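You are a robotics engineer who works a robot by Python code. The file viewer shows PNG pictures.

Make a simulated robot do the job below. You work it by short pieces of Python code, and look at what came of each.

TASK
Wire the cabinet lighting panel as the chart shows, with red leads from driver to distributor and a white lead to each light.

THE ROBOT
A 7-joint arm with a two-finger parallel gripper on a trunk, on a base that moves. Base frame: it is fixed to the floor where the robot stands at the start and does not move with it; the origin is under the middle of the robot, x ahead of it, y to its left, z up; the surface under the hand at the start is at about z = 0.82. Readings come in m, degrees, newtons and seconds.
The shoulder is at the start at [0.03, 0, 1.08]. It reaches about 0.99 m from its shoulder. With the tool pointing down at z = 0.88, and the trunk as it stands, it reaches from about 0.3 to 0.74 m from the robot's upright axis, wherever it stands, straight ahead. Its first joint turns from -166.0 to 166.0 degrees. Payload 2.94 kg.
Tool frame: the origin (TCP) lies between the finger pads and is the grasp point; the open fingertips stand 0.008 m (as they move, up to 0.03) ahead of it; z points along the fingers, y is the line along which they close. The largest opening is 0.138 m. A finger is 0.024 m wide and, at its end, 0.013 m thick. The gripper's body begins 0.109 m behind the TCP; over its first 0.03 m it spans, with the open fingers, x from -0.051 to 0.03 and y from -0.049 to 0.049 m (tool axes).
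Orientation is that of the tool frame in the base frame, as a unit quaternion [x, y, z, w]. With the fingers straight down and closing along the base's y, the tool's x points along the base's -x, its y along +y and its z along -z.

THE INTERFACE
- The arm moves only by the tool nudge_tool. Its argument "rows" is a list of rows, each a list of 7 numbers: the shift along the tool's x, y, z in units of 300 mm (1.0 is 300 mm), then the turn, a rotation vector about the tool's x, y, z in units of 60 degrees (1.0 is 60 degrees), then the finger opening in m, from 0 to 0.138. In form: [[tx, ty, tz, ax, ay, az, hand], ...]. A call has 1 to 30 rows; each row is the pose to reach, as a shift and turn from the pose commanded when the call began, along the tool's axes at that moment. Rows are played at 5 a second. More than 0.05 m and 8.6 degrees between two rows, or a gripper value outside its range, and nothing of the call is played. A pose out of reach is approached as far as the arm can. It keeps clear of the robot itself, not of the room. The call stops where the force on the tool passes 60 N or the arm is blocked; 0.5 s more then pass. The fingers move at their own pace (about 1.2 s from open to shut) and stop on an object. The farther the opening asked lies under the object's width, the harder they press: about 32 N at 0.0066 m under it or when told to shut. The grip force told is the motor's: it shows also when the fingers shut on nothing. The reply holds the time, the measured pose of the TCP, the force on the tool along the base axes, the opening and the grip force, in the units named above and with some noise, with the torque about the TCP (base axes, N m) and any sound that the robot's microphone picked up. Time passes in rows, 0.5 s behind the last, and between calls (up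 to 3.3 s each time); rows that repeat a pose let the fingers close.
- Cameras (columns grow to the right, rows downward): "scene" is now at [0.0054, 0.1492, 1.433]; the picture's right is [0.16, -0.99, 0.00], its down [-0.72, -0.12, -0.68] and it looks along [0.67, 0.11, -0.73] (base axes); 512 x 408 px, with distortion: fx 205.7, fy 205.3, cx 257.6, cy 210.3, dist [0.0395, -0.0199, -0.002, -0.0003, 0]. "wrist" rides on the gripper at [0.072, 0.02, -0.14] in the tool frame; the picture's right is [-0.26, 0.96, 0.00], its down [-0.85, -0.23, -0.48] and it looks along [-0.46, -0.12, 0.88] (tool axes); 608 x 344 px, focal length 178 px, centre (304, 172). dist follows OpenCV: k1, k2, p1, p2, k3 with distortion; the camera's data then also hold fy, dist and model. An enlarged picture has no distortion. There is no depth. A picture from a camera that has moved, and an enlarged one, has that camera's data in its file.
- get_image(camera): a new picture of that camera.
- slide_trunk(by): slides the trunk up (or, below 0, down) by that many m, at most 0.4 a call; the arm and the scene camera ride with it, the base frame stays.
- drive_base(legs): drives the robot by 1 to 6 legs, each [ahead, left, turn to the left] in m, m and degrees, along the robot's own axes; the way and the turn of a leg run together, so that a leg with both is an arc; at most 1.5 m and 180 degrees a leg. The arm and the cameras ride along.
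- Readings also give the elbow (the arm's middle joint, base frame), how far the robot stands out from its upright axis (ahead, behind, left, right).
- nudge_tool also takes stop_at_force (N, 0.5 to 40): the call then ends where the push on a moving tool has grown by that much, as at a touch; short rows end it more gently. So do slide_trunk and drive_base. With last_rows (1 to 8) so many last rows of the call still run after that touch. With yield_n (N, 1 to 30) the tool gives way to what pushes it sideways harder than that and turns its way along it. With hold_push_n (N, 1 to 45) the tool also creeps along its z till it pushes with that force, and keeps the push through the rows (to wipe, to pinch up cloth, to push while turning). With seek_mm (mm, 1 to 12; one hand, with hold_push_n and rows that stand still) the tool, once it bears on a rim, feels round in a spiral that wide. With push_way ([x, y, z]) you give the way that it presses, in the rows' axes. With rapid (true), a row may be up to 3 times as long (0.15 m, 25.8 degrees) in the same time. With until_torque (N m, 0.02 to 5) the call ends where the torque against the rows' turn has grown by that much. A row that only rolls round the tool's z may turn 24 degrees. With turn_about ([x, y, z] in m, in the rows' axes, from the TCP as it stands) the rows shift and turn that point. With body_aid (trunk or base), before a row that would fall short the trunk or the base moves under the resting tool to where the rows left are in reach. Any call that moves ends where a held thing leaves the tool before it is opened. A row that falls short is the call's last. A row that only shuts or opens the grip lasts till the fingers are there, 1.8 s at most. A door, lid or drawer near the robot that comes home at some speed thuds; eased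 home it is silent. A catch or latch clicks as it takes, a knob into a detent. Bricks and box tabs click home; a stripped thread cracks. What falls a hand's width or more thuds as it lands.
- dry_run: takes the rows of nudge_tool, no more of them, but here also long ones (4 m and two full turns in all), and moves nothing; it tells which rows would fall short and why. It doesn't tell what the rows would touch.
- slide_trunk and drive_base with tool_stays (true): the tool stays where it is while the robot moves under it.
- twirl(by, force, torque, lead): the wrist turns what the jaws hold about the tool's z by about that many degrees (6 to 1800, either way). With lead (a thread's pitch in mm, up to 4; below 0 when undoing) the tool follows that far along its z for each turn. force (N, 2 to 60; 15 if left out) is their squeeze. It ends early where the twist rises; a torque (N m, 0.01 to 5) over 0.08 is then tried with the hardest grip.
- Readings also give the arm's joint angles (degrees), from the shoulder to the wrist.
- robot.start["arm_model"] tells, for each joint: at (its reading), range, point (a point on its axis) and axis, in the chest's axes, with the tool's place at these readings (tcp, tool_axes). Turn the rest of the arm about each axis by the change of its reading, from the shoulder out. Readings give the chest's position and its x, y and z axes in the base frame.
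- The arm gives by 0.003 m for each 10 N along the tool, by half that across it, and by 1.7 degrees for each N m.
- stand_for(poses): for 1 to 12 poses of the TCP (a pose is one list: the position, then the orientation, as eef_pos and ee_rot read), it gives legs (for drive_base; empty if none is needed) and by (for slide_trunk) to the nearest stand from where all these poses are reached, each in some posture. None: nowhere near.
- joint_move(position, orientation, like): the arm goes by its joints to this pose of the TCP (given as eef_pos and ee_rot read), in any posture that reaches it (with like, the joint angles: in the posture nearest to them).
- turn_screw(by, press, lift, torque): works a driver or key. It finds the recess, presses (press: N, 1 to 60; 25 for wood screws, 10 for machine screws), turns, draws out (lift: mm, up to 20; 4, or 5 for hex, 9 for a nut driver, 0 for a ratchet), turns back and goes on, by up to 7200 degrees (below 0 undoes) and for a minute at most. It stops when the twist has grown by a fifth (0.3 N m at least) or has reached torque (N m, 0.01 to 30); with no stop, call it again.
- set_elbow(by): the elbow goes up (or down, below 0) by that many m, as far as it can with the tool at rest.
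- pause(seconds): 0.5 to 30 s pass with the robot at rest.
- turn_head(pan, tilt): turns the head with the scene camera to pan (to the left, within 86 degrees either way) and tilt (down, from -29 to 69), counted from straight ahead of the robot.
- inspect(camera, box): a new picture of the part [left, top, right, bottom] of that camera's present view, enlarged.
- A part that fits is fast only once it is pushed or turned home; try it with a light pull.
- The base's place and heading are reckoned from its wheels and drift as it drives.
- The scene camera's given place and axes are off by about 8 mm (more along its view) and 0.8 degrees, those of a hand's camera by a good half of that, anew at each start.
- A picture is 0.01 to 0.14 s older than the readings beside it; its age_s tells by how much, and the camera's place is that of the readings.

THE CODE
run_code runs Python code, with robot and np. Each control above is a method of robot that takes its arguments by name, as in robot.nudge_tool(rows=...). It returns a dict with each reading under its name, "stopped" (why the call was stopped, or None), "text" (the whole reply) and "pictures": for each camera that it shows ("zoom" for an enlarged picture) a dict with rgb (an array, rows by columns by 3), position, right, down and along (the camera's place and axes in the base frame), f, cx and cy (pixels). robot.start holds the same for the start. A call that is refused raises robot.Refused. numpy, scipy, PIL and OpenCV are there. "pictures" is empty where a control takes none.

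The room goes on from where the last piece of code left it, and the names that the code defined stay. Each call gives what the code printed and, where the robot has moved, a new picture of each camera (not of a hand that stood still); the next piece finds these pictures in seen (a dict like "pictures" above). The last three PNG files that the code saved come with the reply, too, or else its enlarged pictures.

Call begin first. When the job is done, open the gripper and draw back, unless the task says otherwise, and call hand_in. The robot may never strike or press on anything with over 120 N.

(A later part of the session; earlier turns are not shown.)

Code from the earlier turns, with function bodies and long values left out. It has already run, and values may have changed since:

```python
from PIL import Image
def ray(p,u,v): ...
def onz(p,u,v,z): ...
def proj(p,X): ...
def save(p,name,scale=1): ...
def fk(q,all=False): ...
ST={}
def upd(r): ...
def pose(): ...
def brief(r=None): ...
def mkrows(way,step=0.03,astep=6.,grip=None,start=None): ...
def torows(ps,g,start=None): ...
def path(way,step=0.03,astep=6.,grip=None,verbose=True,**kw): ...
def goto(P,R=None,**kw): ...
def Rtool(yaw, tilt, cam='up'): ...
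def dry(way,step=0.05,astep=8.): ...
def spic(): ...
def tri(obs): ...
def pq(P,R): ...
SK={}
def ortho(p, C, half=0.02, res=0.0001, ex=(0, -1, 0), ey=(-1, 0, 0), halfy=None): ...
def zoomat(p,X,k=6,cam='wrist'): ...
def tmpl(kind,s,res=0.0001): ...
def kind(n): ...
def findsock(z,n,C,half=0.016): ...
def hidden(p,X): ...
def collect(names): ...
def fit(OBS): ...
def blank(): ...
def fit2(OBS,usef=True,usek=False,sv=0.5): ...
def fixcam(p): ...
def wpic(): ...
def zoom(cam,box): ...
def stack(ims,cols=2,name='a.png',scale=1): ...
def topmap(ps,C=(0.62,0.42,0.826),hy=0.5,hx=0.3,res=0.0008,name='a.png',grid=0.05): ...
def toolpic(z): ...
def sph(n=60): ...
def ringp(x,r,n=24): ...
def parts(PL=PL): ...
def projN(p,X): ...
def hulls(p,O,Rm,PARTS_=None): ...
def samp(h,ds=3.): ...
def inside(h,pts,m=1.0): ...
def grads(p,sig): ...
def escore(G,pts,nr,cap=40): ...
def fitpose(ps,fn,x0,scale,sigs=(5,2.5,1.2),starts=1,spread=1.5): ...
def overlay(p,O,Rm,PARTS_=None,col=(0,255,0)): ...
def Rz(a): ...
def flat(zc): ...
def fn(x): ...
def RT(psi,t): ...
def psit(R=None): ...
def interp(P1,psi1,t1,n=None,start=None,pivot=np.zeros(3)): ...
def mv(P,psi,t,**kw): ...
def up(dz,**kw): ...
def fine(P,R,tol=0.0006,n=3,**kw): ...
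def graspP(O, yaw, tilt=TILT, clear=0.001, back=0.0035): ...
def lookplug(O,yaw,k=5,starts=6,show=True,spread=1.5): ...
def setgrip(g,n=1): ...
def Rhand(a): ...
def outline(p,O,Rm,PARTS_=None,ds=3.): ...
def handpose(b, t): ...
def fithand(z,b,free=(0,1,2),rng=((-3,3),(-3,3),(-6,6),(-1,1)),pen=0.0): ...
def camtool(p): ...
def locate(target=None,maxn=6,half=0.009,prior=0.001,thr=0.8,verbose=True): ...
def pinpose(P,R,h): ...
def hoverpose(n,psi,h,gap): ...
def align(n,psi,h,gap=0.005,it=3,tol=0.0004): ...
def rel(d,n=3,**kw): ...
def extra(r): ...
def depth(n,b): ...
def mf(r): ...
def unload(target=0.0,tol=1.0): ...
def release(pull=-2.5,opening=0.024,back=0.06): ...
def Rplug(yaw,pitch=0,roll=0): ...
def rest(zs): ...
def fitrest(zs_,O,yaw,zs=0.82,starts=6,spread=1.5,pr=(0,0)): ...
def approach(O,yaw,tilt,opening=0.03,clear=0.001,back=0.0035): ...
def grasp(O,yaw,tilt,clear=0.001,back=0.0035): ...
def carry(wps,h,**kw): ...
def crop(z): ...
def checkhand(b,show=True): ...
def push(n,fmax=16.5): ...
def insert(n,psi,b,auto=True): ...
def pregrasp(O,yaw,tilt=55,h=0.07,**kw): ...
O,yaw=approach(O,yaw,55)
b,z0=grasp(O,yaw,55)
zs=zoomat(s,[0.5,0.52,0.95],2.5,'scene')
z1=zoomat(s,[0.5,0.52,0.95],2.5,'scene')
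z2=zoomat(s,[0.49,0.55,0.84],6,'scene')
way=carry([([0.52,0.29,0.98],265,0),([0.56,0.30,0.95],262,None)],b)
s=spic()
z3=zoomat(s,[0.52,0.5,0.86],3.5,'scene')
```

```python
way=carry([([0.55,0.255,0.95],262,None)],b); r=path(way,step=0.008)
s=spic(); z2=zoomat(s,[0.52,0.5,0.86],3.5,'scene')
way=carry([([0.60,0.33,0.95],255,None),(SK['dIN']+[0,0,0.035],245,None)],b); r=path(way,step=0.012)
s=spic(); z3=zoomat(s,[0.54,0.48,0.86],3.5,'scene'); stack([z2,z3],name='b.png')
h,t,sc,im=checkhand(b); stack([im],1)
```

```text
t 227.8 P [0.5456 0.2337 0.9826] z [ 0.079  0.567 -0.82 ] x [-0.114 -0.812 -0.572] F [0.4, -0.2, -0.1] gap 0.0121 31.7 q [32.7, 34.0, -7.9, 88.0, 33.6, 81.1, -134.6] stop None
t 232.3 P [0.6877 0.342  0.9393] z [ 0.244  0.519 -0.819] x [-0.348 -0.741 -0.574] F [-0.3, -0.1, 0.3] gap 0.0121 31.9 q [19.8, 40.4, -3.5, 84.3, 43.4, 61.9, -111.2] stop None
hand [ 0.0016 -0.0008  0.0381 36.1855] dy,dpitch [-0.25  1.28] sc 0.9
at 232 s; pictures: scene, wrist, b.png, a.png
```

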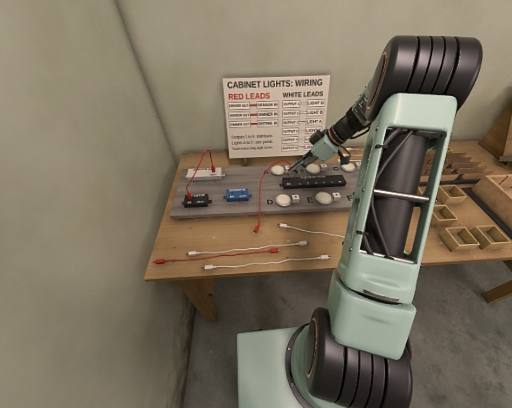

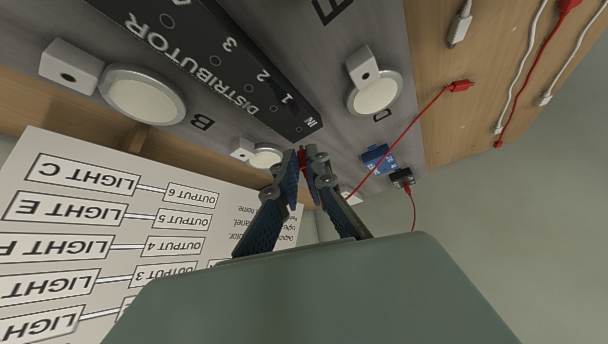

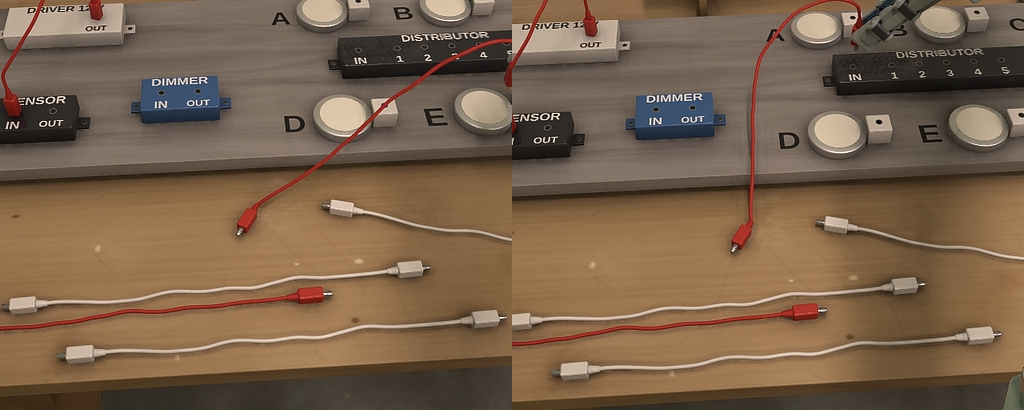

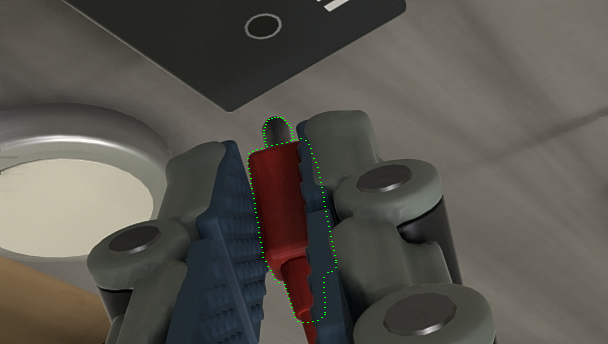

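```python
ok=insert('dIN',245,b)
if ok:
    release()
    P,R=pose(); goto(P-R[:,2]*0.04+[0,0,0.03],R,step=0.015,grip=0.05)
```

```text
hand [ 0.0016 -0.0008  0.0381 36.2339] dy,dpitch [-0.26  1.32] sc 0.91
seen [('dIN', 0.86), ('d1', 0.91), ('d2', 0.93), ('A', 0.99), ('D', 0.99), ('d3', 0.93)] shift mm [-0.7  -0.71  0.25] res [0.01, 0.01, 0.03, 0.04, 0.03, 0.09]
tip error mm [0.86 0.81 0.7 ] axis [ 0.002 -0.001 -1.   ]
seen [('dIN', 0.87), ('d1', 0.91), ('d2', 0.94), ('A', 0.99), ('D', 0.99), ('d3', 0.93)] shift mm [-0.67 -0.46 -0.08] res [0.05, 0.03, 0.03, 0.05, 0.04, 0.03]
tip error mm [-0.39 -0.32  0.47] axis [ 0.001  0.001 -1.   ]
seen [('dIN', 0.87), ('d1', 0.9), ('d2', 0.92), ('A', 0.99), ('D', 0.99), ('d3', 0.92)] shift mm [-0.66 -1.58  0.51] res [0.01, 0.02, 0.01, 0.14, 0.06, 0.06]
tip error mm [-0.47 -0.34 -0.5 ] axis [ 0.001 -0.001 -1.   ]
2.6:-0.4/0.2 4.5:1.2/1.0 5.7:2.6/2.2 5.4:4.2/1.1 6.8:6.2/0.7 7.2:8.2/0.9 8.3:10.0/1.0 11.1:7.9/2.8* 13.3:9.2/1.5 13.4:13.2/3.7 13.5:16.6/4.1 ['snap'] None
OK
unloaded [0.19 0.17 0.54] pull [ 2.    0.17 -2.1 ] rise mm 0.0 None
t 256.5 P [0.6716 0.3105 0.9523] z [ 0.253  0.535 -0.807] x [-0.341 -0.731 -0.591] F [-0.6, 0.5, 1.2] gap 0.0243 0.1 q [23.2, 39.3, -4.6, 84.6, 44.0, 65.5, -114.5] stop None
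t 257.9 P [0.6625 0.2896 1.0151] z [ 0.254  0.533 -0.807] x [-0.341 -0.731 -0.59 ] F [0.3, 0.2, -0.2] gap 0.05 0.1 q [25.0, 35.2, -5.5, 80.7, 41.5, 72.9, -110.7] stop None
at 258 s; pictures: scene, wrist, a.png
```

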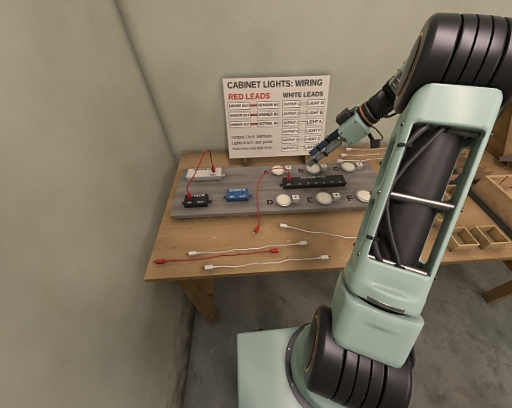

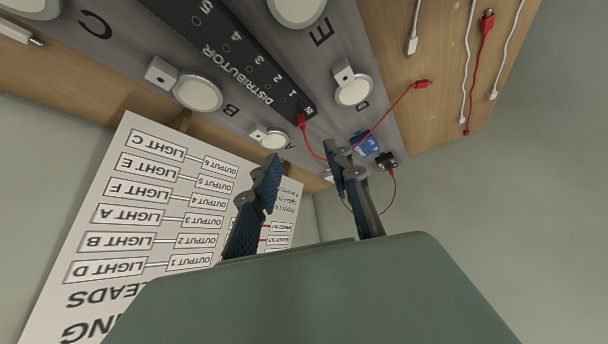

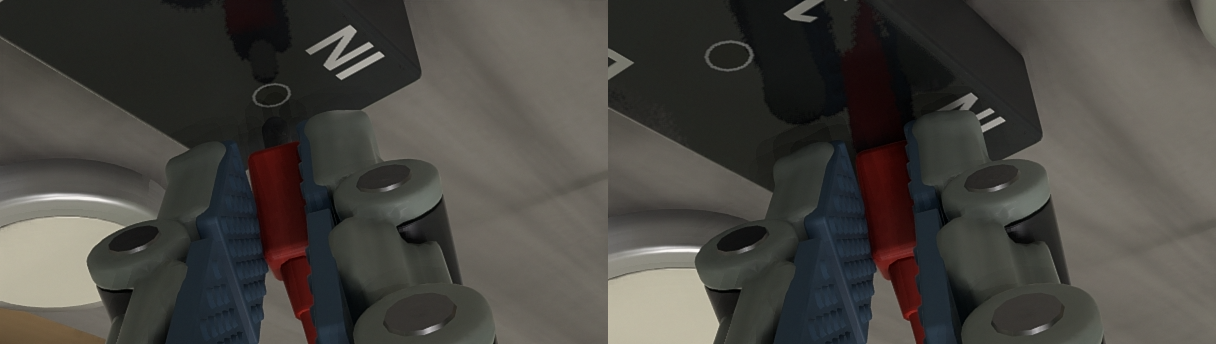

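```python
mv([0.55,0.35,1.03],200,0)
mv([0.51,0.50,0.98],160,5,grip=0.09)
p=wpic()
def patch(p,C,half=0.08,res=0.0003,name='a.png',zoomk=2.5):
    z=zoomat(p,C,zoomk); topmap([z],C=C,hy=half*1.4,hx=half,res=res,name=name,grid=0.02)
patch(p,[0.5,0.51,0.826],0.06)
```

```text
t 260.6 P [0.5492 0.3496 1.0304] z [-0.     0.002 -1.   ] x [-0.938 -0.347 -0.   ] F [-0.5, 0.5, -0.3] gap 0.05 0.1 q [-7.8, 15.5, -19.2, 100.5, 5.6, 65.1, -33.8] stop None
t 262.6 P [0.5112 0.5001 0.9784] z [-0.083  0.025 -0.996] x [-0.935  0.344  0.086] F [-0.4, 0.3, 1.0] gap 0.0899 0.1 q [-28.0, 16.9, -21.0, 108.1, 9.2, 61.1, 22.5] stop None
at 263 s; pictures: scene, wrist, a.png
```

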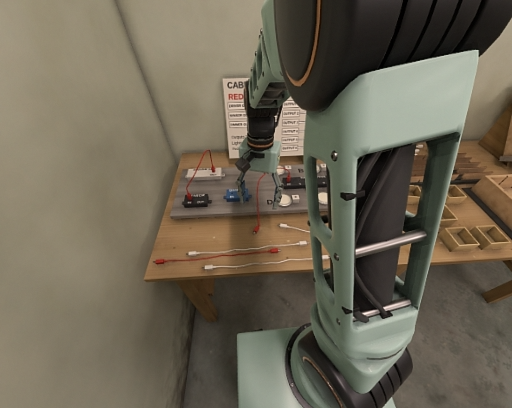

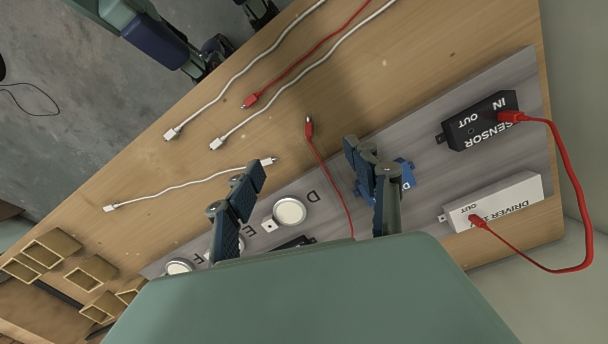

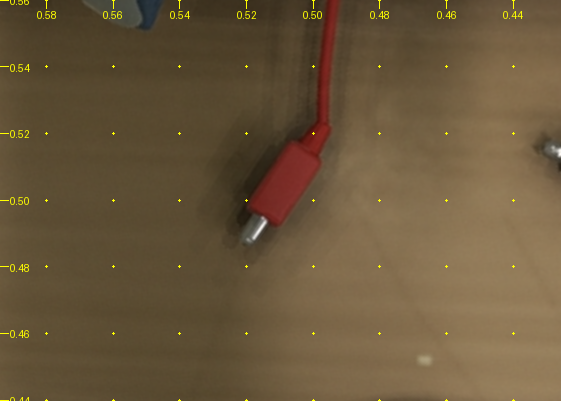

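```python
O,yaw,_=lookplug(np.array([0.495,0.515,0.826]),148,k=6,show=False)
G=graspP(O,yaw,50); dry(interp(G+[0,0,0.07],yaw,50)+[(G,RT(yaw,50))])
pregrasp(O,yaw,50,grip=0.04)
O,yaw=approach(O,yaw,50,opening=0.026,back=0.0045)
```

```text
plug [0.4952 0.5157 0.826 ] 145.6 score 0.83
every row is in reach
t 264.8 P [0.5333 0.4889 0.9331] z [-0.636  0.432 -0.639] x [-0.529  0.359  0.769] F [-1.0, -0.8, 0.8] gap 0.0405 0.0 q [-4.7, 52.3, -14.9, 73.5, 30.9, 103.7, 18.0] stop None
t 266.9 P [0.5292 0.4912 0.8884] z [-0.629  0.433 -0.645] x [-0.534  0.362  0.764] F [0.4, -0.1, -0.3] gap 0.0364 0.2 q [-4.7, 55.4, -14.2, 75.3, 31.2, 98.7, 16.1] stop None
plug [0.4946 0.5165 0.826 ] 146.2 score 0.71
plug [0.4953 0.5166 0.826 ] 146.1 score 0.68
at 268 s; pictures: scene, wrist, a.png
```

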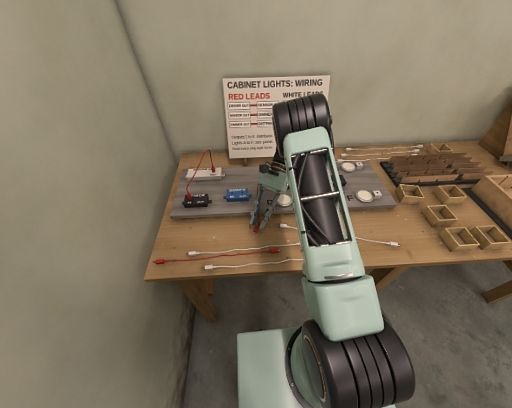

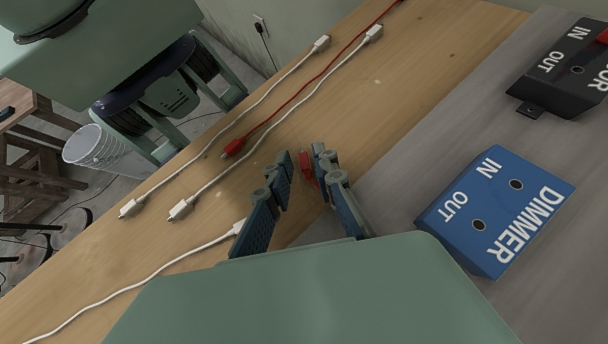

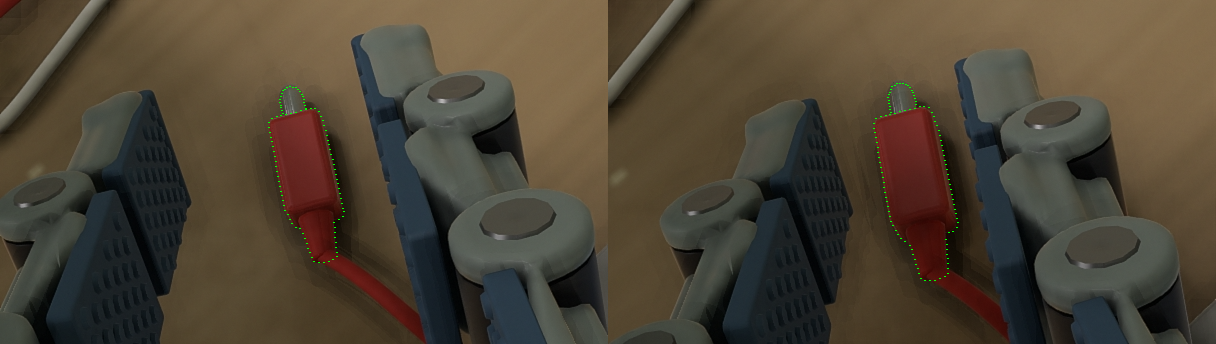

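```python
b,z0=grasp(O,yaw,50,back=0.0045); Image.open('a.png').save('b.png')
up(0.05,step=0.01)
way=carry([([0.56,0.52,0.93],148,0),(SK['dimO']+[0,0,0.04],150,None)],b); r=path(way,step=0.015)
h,t,sc,im=checkhand(b); stack([im],1)
```

```text
plug [0.4945 0.5174 0.826 ] 146.1 score 0.68
G err mm [-0.9 -1.3 -0.7]
t 273.2 P [0.5231 0.4957 0.8479] z [-0.636  0.426 -0.643] x [-0.535  0.357  0.766] F [0.6, 0.1, -0.7] gap 0.0119 31.8 q [-5.0, 58.8, -13.4, 76.4, 31.3, 94.6, 14.7] stop None
b [ 0.0059 -0.0007  0.0398 40.1604] free pitch [-0.18  0.03  1.18  0.  ] 0.83
t 274.9 P [0.5223 0.4973 0.8986] z [-0.636  0.426 -0.643] x [-0.535  0.357  0.766] F [0.2, 0.4, -0.2] gap 0.0119 32.5 q [-6.1, 53.6, -15.0, 77.3, 31.3, 98.8, 16.0] stop None
t 279.0 P [0.6309 0.5595 0.9444] z [ 0.557 -0.33  -0.762] x [-0.662  0.379 -0.647] F [0.2, 0.4, 0.2] gap 0.0119 32.0 q [-71.4, 35.4, -50.4, 112.7, -21.2, 23.5, 79.4] stop None
hand [ 0.006  -0.0007  0.0397 40.4395] dy,dpitch [0.03 0.28] sc 0.84
at 279 s; pictures: scene, wrist, b.png, a.png
```

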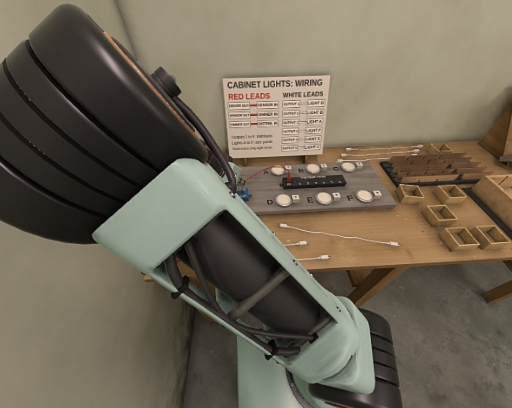

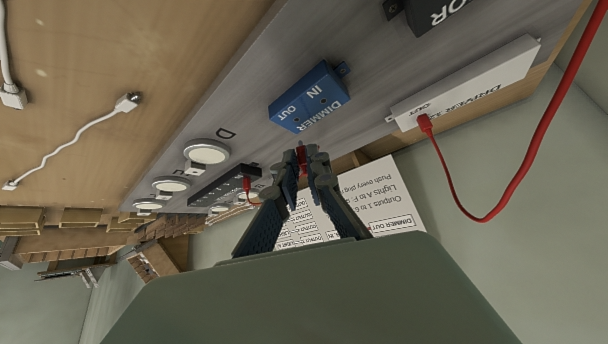

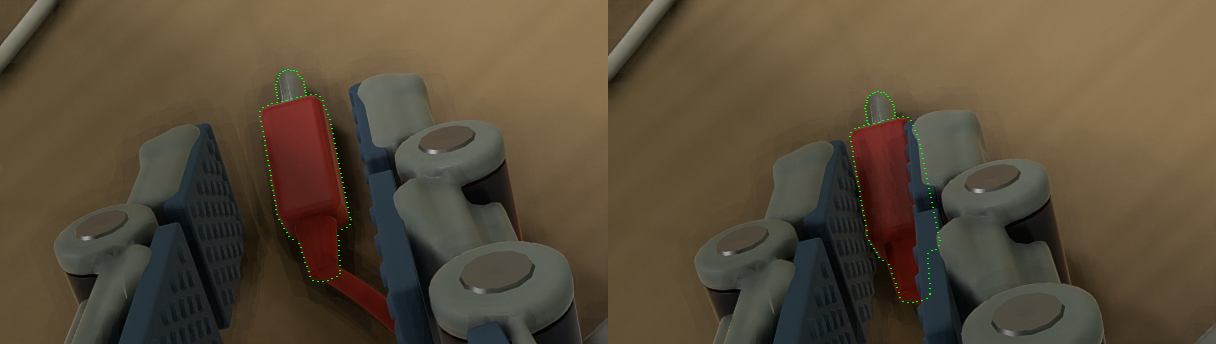

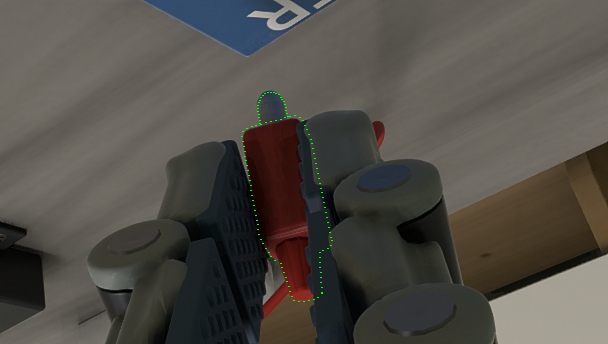

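```python
print(ST['elbow'])
z=zoom('wrist',[215,120,395,222]); save(z,'a.png',1.5)
r=upd(robot.set_elbow(by=0.1)); brief(); print(ST['elbow'])
```

```text
[0.1955, 0.6241, 1.3632]
t 280.3 P [0.6312 0.5595 0.9439] z [ 0.556 -0.326 -0.764] x [-0.663  0.381 -0.645] F [-0.2, 0.2, -0.6] gap 0.0119 31.6 q [-49.5, 27.0, -21.9, 112.7, -52.3, 32.0, 104.0] stop None
[0.2317, 0.5556, 1.3856]
at 280 s; pictures: scene, wrist, a.png
```

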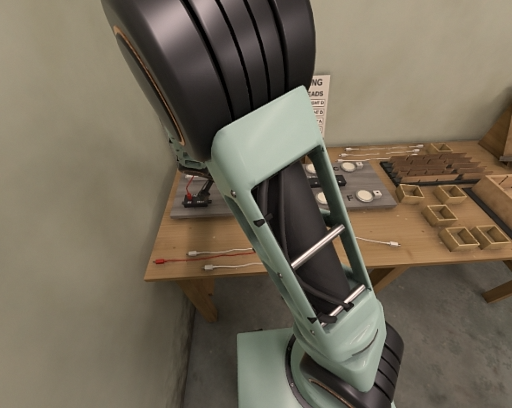

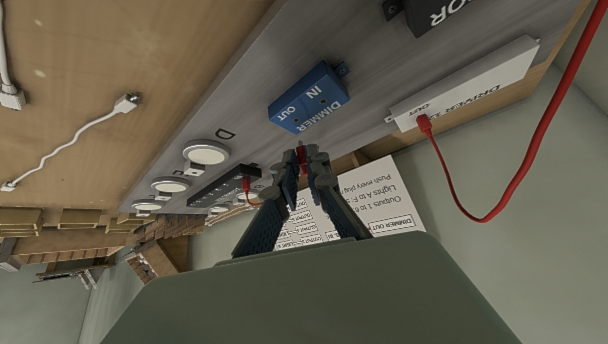

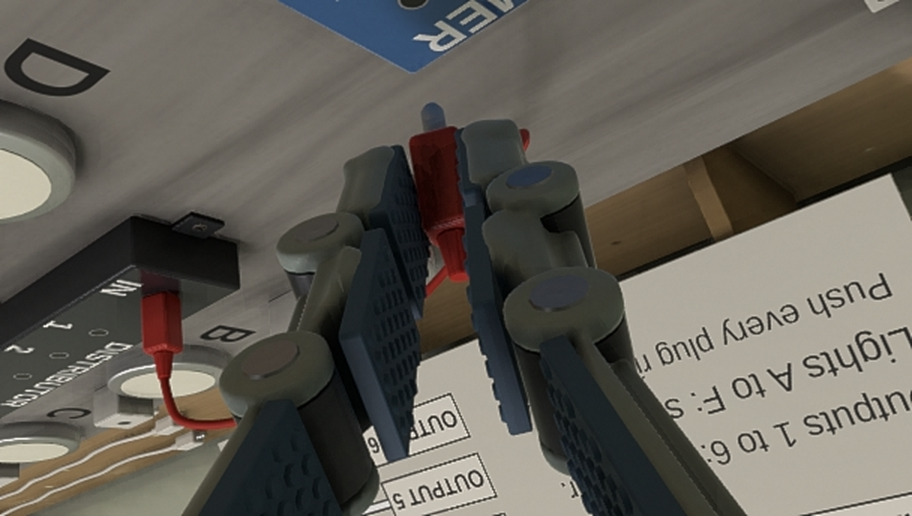

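```python
ok=insert('dimO',150,b)
```

```text
hand [ 0.0061 -0.0007  0.0397 40.74  ] dy,dpitch [0.02 0.58] sc 0.87
seen [('dimO', 0.84), ('dimI', 0.93), ('senO', 0.86), ('D', 0.99), ('d1', 0.86)] shift mm [-0.25 -0.53 -0.52] res [0.03, 0.02, 0.15, 0.21, 0.25]
tip error mm [-1.14  0.24  0.75] axis [ 0.007 -0.001 -1.   ]
seen [('dimO', 0.85), ('dimI', 0.93), ('senO', 0.87), ('D', 0.99), ('d1', 0.85)] shift mm [-0.46 -0.66 -0.32] res [0.04, 0.04, 0.1, 0.15, 0.3]
tip error mm [-0.42  0.07  0.17] axis [ 0.007 -0.001 -1.   ]
seen [('dimO', 0.86), ('dimI', 0.91), ('senO', 0.86), ('D', 0.99), ('d1', 0.83)] shift mm [ 0.18 -0.05  0.49] res [0.02, 0.04, 0.18, 0.17, 0.27]
tip error mm [ 0.61 -0.04 -0.85] axis [ 0.007 -0.    -1.   ]
4.1:-0.0/0.3 6.1:0.7/0.8 7.4:2.0/2.4 8.1:4.5/2.6 8.4:6.1/3.1 10.9:8.8/2.8 12.7:8.0/2.6 14.3:7.9/2.7* 14.5:11.1/3.0 14.6:15.0/3.4 14.7:19.0/3.7 ['snap'] None
OK
at 294 s; pictures: scene, wrist, a.png
```

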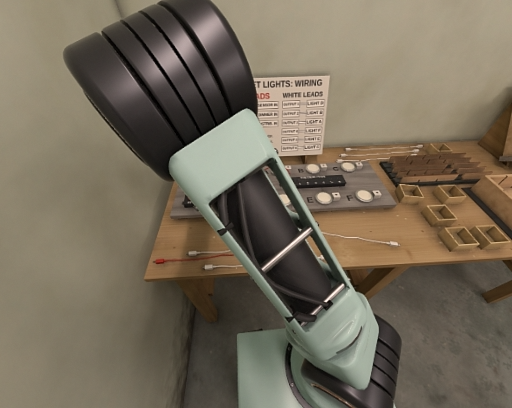

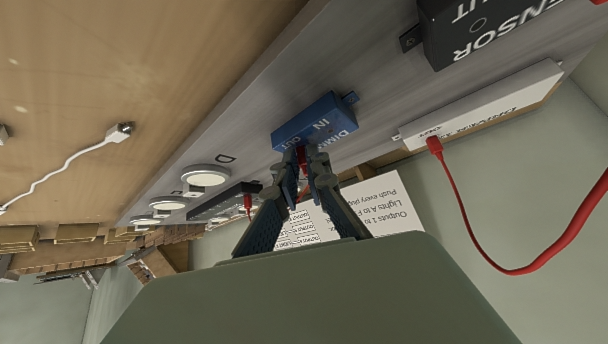

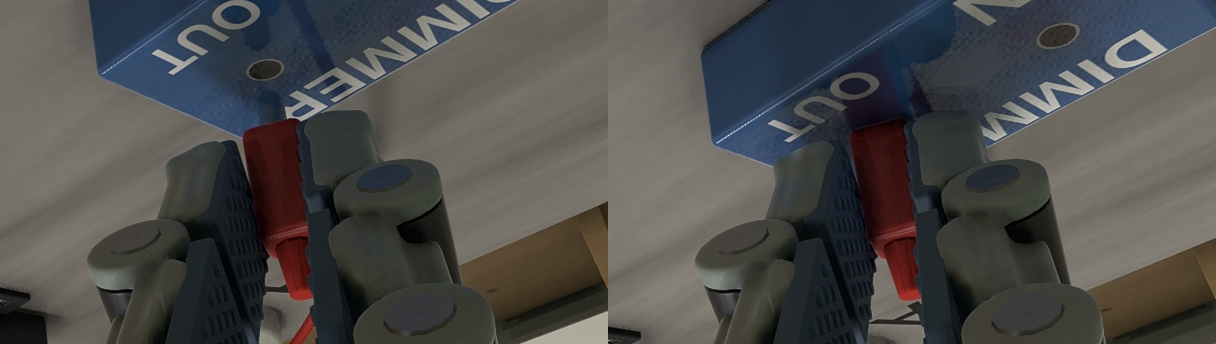

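```python
release()
P,R=pose(); goto(P-R[:,2]*0.04+[0,0,0.03],R,step=0.015,grip=0.05)
p=wpic(); z=zoomat(p,SK['dimO']+[0,0,0.015],3)
mv([0.48,0.55,1.03],170,0)
mv([0.50,0.25,1.03],180,0)
s=spic(); zs=zoomat(s,[0.58,0.58,0.88],3.2,'scene'); save(zs,'b.png',1.5); stack([z],1)
```

```text
unloaded [ 0.27 -0.07  0.12] pull [ 0.13 -0.34 -2.57] rise mm 0.0 None
t 305.0 P [0.5951 0.5792 0.951 ] z [ 0.573 -0.326 -0.752] x [-0.65   0.378 -0.659] F [0.0, 0.4, -0.2] gap 0.0242 0.2 q [-56.9, 24.3, -23.8, 117.0, -54.3, 34.6, 110.6] stop None
t 306.4 P [0.5721 0.5929 1.011 ] z [ 0.57  -0.326 -0.754] x [-0.652  0.379 -0.657] F [0.3, 0.7, 0.0] gap 0.0501 0.1 q [-58.7, 15.8, -21.4, 116.0, -49.8, 43.9, 104.0] stop None
t 308.7 P [0.4803 0.5496 1.0312] z [ 0.002  0.004 -1.   ] x [-0.986  0.167 -0.002] F [0.4, 0.3, 0.3] gap 0.0501 0.1 q [-35.4, 7.0, -17.3, 110.7, 2.5, 62.4, 26.4] stop None
t 311.3 P [0.4999 0.2501 1.0331] z [-0.006 -0.002 -1.   ] x [-1.     0.002  0.006] F [0.1, 0.5, 0.6] gap 0.0501 0.1 q [-5.0, 13.2, -31.5, 104.3, 7.3, 64.9, -29.2] stop None
at 311 s; pictures: scene, wrist, b.png, a.png
```

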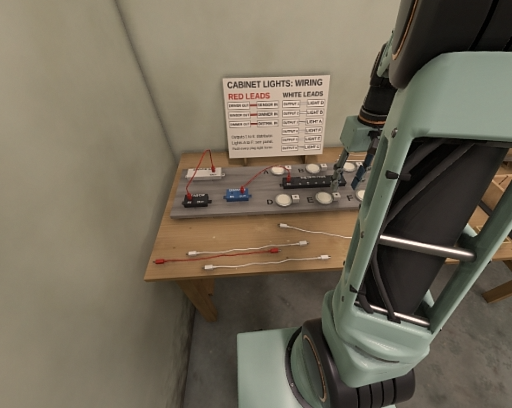

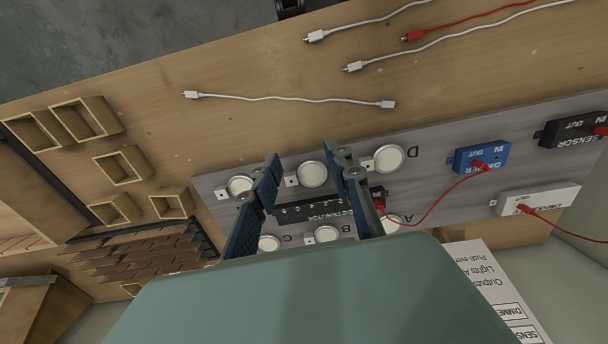

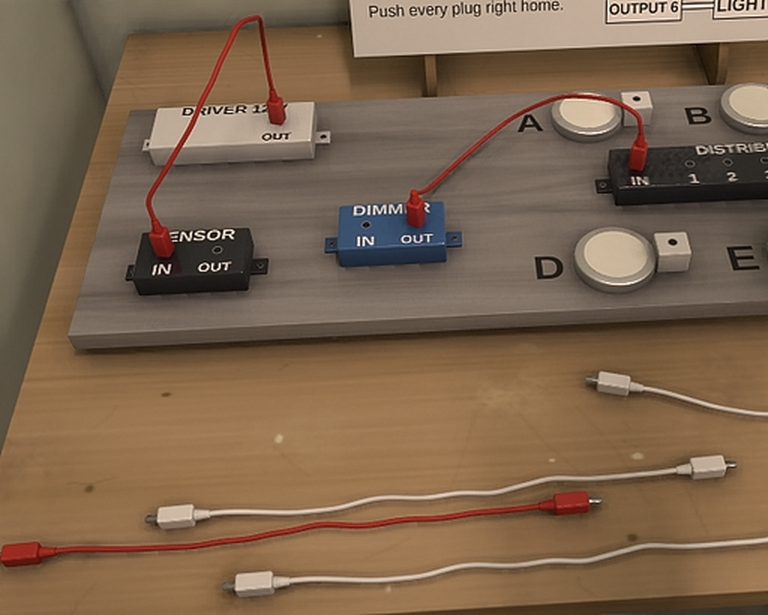

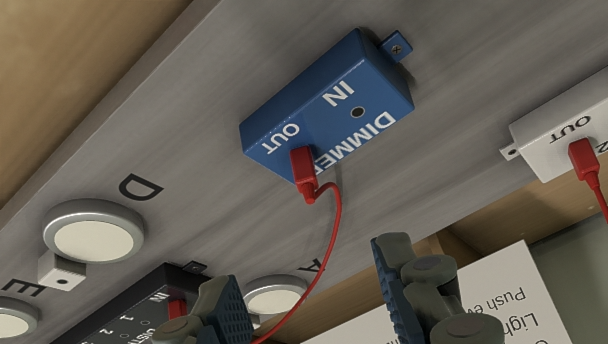

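```python
O=np.array([0.414,0.822,0.826]); yaw=88
mv([0.46,0.55,1.03],150,10)
G=graspP(O,yaw,55); dry(interp(G+[0,0,0.07],yaw,55)+[(G,RT(yaw,55))])
pregrasp(O,yaw,grip=0.045)
O,yaw,_=lookplug(O,yaw,k=6,spread=3,starts=8)
```

```text
t 313.9 P [0.4609 0.55   1.0266] z [-0.15   0.08  -0.986] x [-0.851  0.497  0.17 ] F [1.0, -0.5, -0.8] gap 0.0501 0.0 q [-31.1, 9.8, -16.9, 108.8, 10.0, 69.5, 39.9] stop None
every row is in reach
t 317.0 P [0.4117 0.7733 0.928 ] z [ 0.03   0.821 -0.571] x [0.018 0.57  0.821] F [-0.7, 0.0, 0.4] gap 0.0447 0.1 q [-29.4, 23.4, -6.1, 135.5, 99.8, 50.9, 26.1] stop None
plug [0.4133 0.8372 0.826 ] 89.9 score 0.74
at 317 s; pictures: scene, wrist, a.png
```

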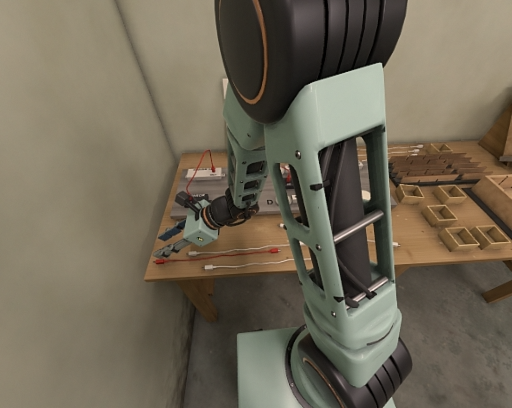

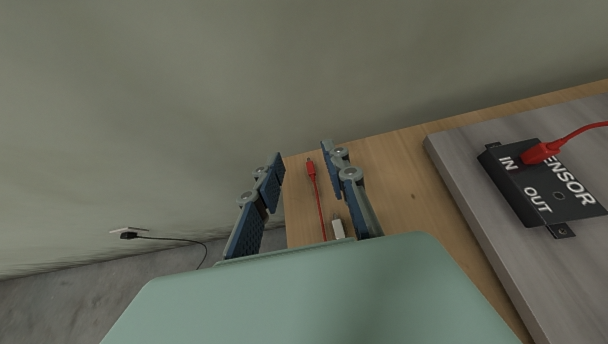

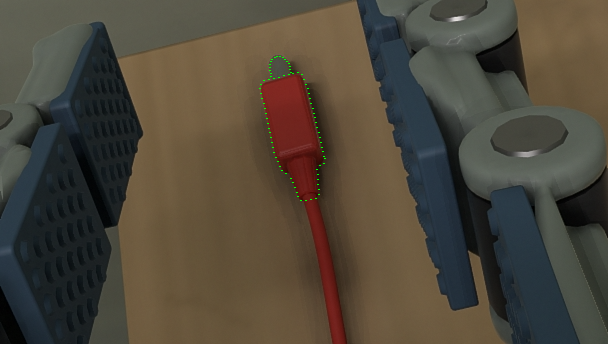

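```python
O,yaw=approach(O,yaw,55,back=0.004)
b,z0=grasp(O,yaw,55,back=0.004)
if abs(ST['finger_gap']-0.012)<0.001:
    up(0.04,step=0.01)
    way=carry([([0.41,0.74,1.02],90,40),([0.41,0.58,1.165],90,35)],b); dry(way)
    r=path(way,step=0.02)
    upd(robot.pause(seconds=1.5))
```

```text
t 319.2 P [0.4124 0.7935 0.889 ] z [ 0.001  0.821 -0.571] x [-0.002  0.571  0.821] F [0.4, -0.9, -0.8] gap 0.0361 0.0 q [-31.5, 31.5, -5.8, 132.1, 104.2, 52.3, 20.5] stop None
plug [0.4139 0.8367 0.826 ] 89.9 score 0.7
plug [0.4146 0.8381 0.826 ] 89.8 score 0.74
plug [0.4134 0.8375 0.826 ] 89.8 score 0.76
G err mm [ 2.6 -0.3  0.1]
t 325.1 P [0.4159 0.8031 0.8472] z [ 0.003  0.822 -0.57 ] x [-0.     0.57   0.822] F [-0.7, 0.5, -0.2] gap 0.012 31.9 q [-31.8, 39.0, -4.5, 130.0, 110.3, 53.2, 13.9] stop None
b [ 0.0015 -0.0008  0.0395 34.8009] free pitch [-0.53  0.08  2.39  0.  ] 0.85
t 326.5 P [0.4147 0.8043 0.8856] z [ 0.003  0.822 -0.57 ] x [-0.     0.57   0.822] F [0.0, -0.7, -1.7] gap 0.012 31.6 q [-31.7, 32.1, -4.4, 131.2, 105.8, 51.1, 20.5] stop None
every row is in reach
t 334.5 P [0.4107 0.5572 1.1984] z [-0.     0.574 -0.819] x [0.003 0.819 0.574] F [-0.3, 0.4, -1.0] gap 0.012 31.7 q [-93.3, 32.3, -124.1, 110.3, 55.6, 109.0, 58.9] stop None
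at 336 s; pictures: scene, wrist, a.png
```

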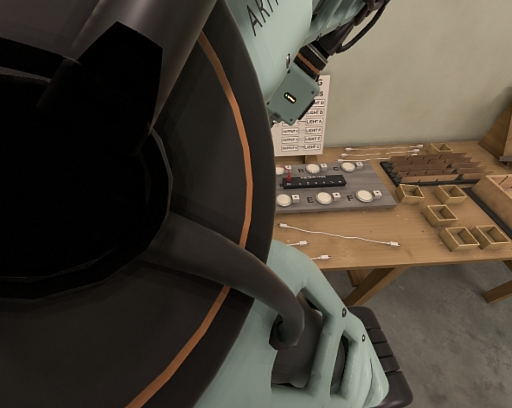

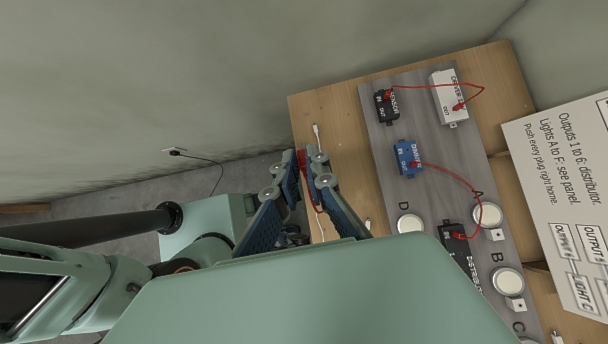

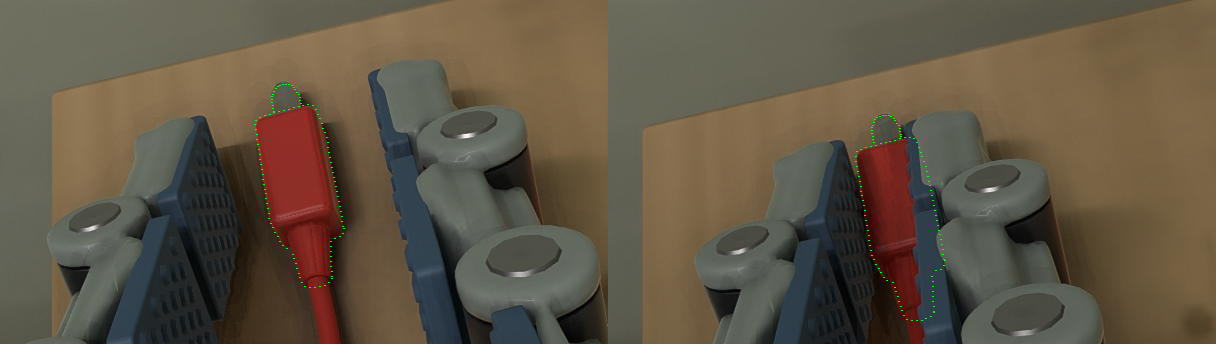

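```python
print(ST['elbow'])
way=carry([([0.485,0.60,1.165],90,35)],b); r=path(way,step=0.012)
r=upd(robot.set_elbow(by=0.15)); brief(); print(ST['elbow'],r['stopped'])
p=wpic(); z=zoom('wrist',[240,140,392,226]); save(z,'a.png')
```

```text
[0.1181, 0.596, 1.3946]
t 338.7 P [0.4867 0.5762 1.1969] z [-0.     0.574 -0.819] x [0.003 0.819 0.574] F [-0.4, 0.1, 0.3] gap 0.012 31.8 q [-81.1, 20.1, -98.4, 98.7, 52.9, 96.8, 70.6] stop None
t 340.2 P [0.4865 0.5766 1.1966] z [-0.     0.574 -0.819] x [0.003 0.819 0.574] F [0.9, 0.8, -0.6] gap 0.012 32.3 q [-85.5, 8.4, -92.2, 98.8, 43.0, 87.8, 78.6] stop None
[0.1386, 0.4649, 1.4376] None
at 342 s; pictures: scene, wrist, a.png
```

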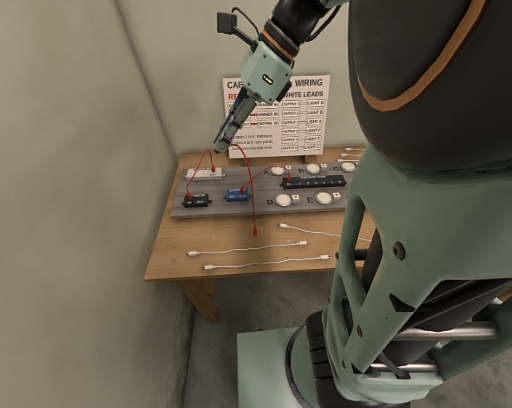

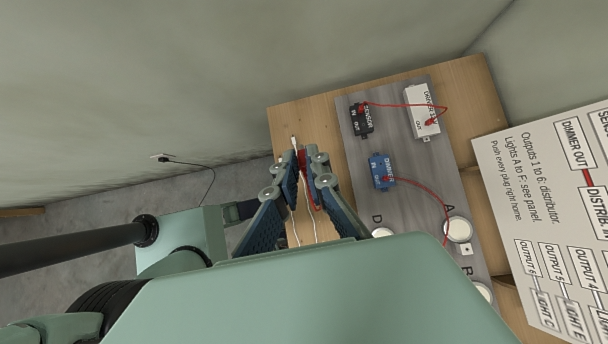

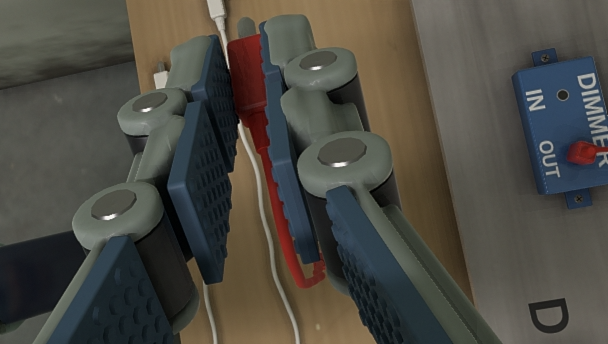

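```python
way=carry([([0.485,0.59,1.14],90,35),([0.485,0.63,1.125],90,35),([0.485,0.69,1.10],90,35),([0.485,0.75,1.05],90,30)],b); r=path(way,step=0.008)
s=spic(); z2=zoomat(s,[0.5,0.6,0.9],2.5,'scene'); stack([z2],1)
```

```text
t 349.4 P [0.4841 0.7287 1.0831] z [-0.001  0.505 -0.863] x [-0.003  0.863  0.505] F [0.0, -0.2, -0.2] gap 0.012 32.0 q [-85.4, 24.0, -76.0, 105.3, 56.7, 72.6, 80.8] stop None
at 349 s; pictures: scene, wrist, a.png
```

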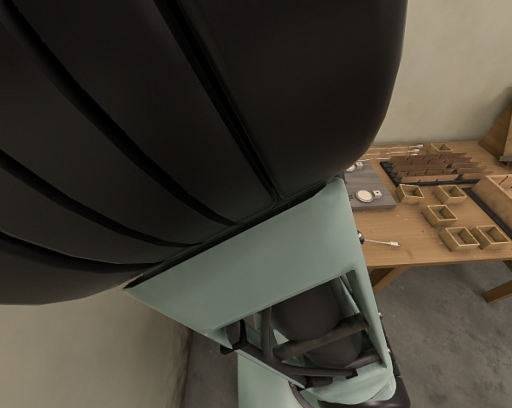

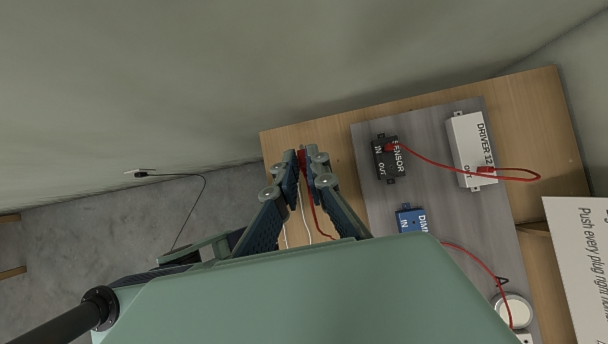

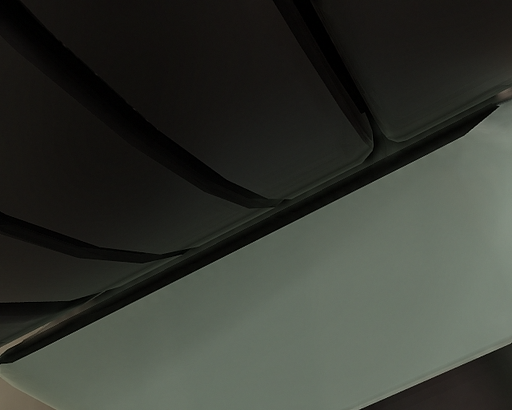

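```python
r=upd(robot.set_elbow(by=0.1)); brief(); print(ST['elbow'],r['stopped'])
way=carry([([0.49,0.775,0.99],130,0),([0.51,0.775,0.96],180,None)],b); dry(way); r=path(way,step=0.012); print(ST['elbow'])
p=wpic(); patch(p,[0.5,0.53,0.826],0.08,res=0.0005)
```

```text
t 351.4 P [0.4844 0.7285 1.0831] z [-0.001  0.505 -0.863] x [-0.003  0.863  0.505] F [0.4, -0.8, 0.0] gap 0.012 31.9 q [-40.9, 9.4, -18.3, 105.4, 36.7, 58.7, 95.0] stop None
[0.1714, 0.4681, 1.4309] None
every row is in reach
t 356.3 P [0.4897 0.7765 0.9926] z [ 0.567 -0.008 -0.824] x [-0.824 -0.002 -0.567] F [-1.0, -0.2, -0.1] gap 0.012 32.2 q [-72.7, 17.9, -18.2, 112.6, -40.0, 37.0, 85.5] stop None
[0.154, 0.549, 1.4152]
at 356 s; pictures: scene, wrist, a.png
```

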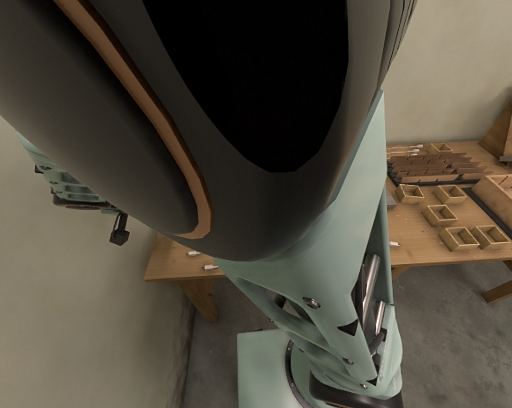

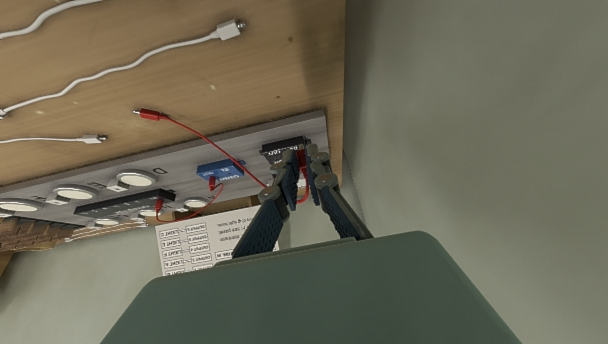

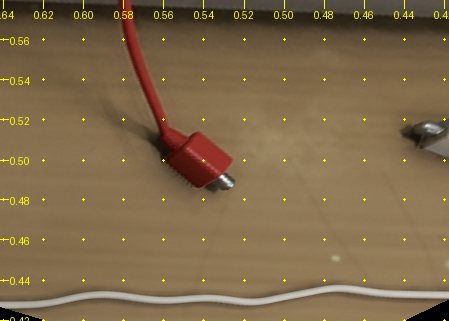

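```python
way=carry([([0.57,0.73,0.94],190,None),(SK['senO']+[0,0,0.04],198,None)],b); r=path(way,step=0.012)
ok=insert('senO',198,b)
```

```text
t 360.4 P [0.6151 0.6975 0.9475] z [ 0.544  0.177 -0.82 ] x [-0.782 -0.249 -0.572] F [0.7, 0.0, -0.9] gap 0.012 31.9 q [-36.8, 22.6, -5.2, 114.1, -33.1, 11.3, 45.3] stop None
hand [ 0.0017 -0.0006  0.0393 35.5742] dy,dpitch [0.13 0.77] sc 0.79
seen [('senO', 0.9), ('dimI', 0.95)] shift mm [-0.09  0.22 -0.43] res [0.02, 0.07]
tip error mm [ 0.79 -0.07 -0.31] axis [ 0.     0.005 -1.   ]
seen [('senO', 0.9), ('dimI', 0.96)] shift mm [ 0.31 -0.14 -0.92] res [0.03, 0.12]
tip error mm [-0.1   0.25  0.57] axis [ 0.     0.004 -1.   ]
4.0:-0.1/0.2 5.0:1.4/0.5 5.3:2.5/0.9 6.6:4.3/0.5 6.9:6.0/0.3 8.7:8.1/1.2 9.4:10.3/1.4 13.0:8.0/0.6* 13.6:9.9/1.7 13.7:13.9/1.9 13.8:17.7/3.2 ['snap'] None
OK
at 374 s; pictures: scene, wrist, a.png
```

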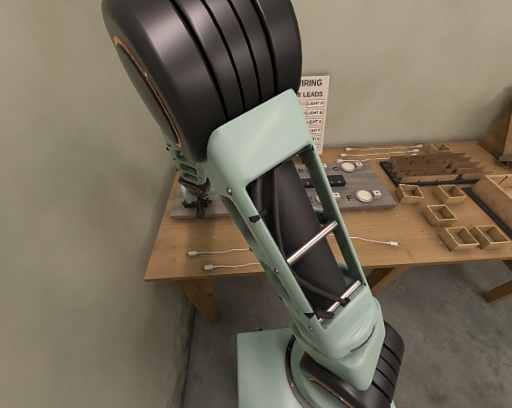

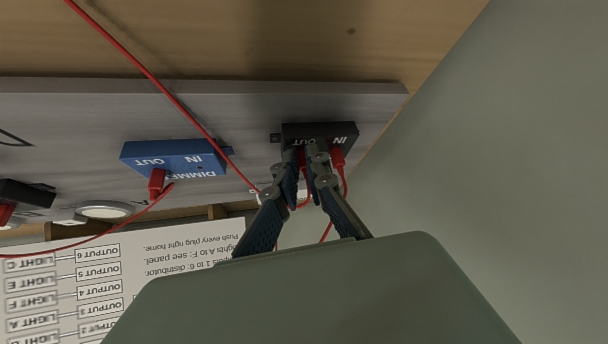

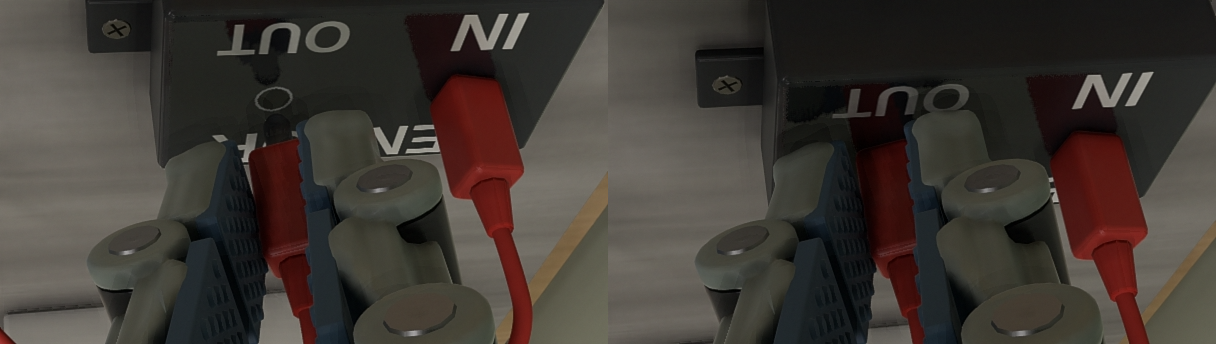

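```python
release(opening=0.02)
P,R=pose(); goto(P-R[:,2]*0.04+[0,0,0.03],R,step=0.015,grip=0.05)
mv([0.49,0.62,1.03],200,0)
mv([0.50,0.52,0.99],220,5,grip=0.09)
p=wpic(); patch(p,[0.5,0.54,0.826],0.06)
```

```text
unloaded [0.94 0.92 0.19] pull [-0.52  0.14 -2.66] rise mm 0.1 None
t 387.3 P [0.5807 0.6862 0.953 ] z [ 0.555  0.186 -0.811] x [-0.773 -0.247 -0.585] F [0.3, 0.5, -0.6] gap 0.0201 0.0 q [-47.4, 17.7, -15.2, 121.5, -34.6, 8.0, 49.0] stop None
t 388.7 P [0.5589 0.6794 1.0144] z [ 0.555  0.186 -0.811] x [-0.773 -0.247 -0.585] F [0.7, 0.2, 0.4] gap 0.05 0.0 q [-42.8, 7.8, -8.4, 121.9, -28.4, 17.6, 41.3] stop None
t 390.5 P [0.4902 0.6211 1.0317] z [ 0.001 -0.004 -1.   ] x [-0.939 -0.343  0.001] F [0.6, -0.1, 0.6] gap 0.05 0.1 q [-29.7, 12.4, -2.0, 103.3, 0.2, 64.4, 7.2] stop None
t 391.7 P [0.4989 0.5193 0.9911] z [-0.07  -0.053 -0.996] x [-0.763 -0.641  0.088] F [-0.9, 0.5, 0.5] gap 0.0902 0.1 q [-19.0, 14.3, -3.7, 108.4, -1.1, 61.9, -24.5] stop None
at 392 s; pictures: scene, wrist, a.png
```

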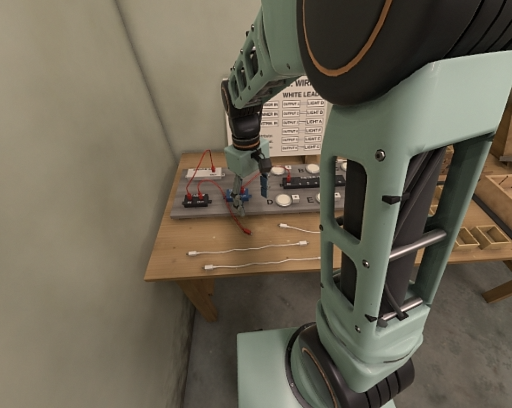

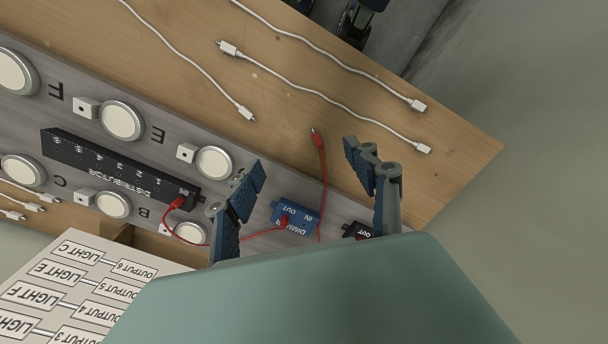

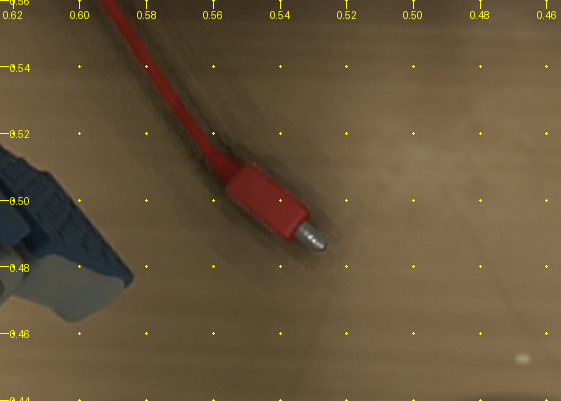

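```python
O,yaw,_=lookplug(np.array([0.492,0.534,0.826]),232,k=6,show=False)
G=graspP(O,yaw,45); dry(interp(G+[0,0,0.07],yaw,45)+[(G,RT(yaw,45))])
pregrasp(O,yaw,45,grip=0.04)
O,yaw=approach(O,yaw,45,opening=0.028,back=0.004)
```

```text
plug [0.4917 0.5344 0.826 ] 230.6 score 0.76
every row is in reach
t 393.7 P [0.5228 0.5699 0.9321] z [-0.447 -0.555 -0.701] x [-0.445 -0.542  0.713] F [0.3, 0.0, 0.0] gap 0.0404 0.1 q [-31.0, 52.2, -2.7, 68.8, -14.3, 101.5, -20.1] stop None
t 395.7 P [0.5159 0.5645 0.8927] z [-0.45  -0.539 -0.712] x [-0.453 -0.55   0.702] F [0.0, 0.0, -0.1] gap 0.0356 0.0 q [-30.3, 54.0, -2.4, 72.4, -13.7, 95.6, -18.7] stop None
plug [0.4927 0.534  0.826 ] 230.8 score 0.74
plug [0.4924 0.5332 0.826 ] 230.8 score 0.73
at 397 s; pictures: scene, wrist, a.png
```

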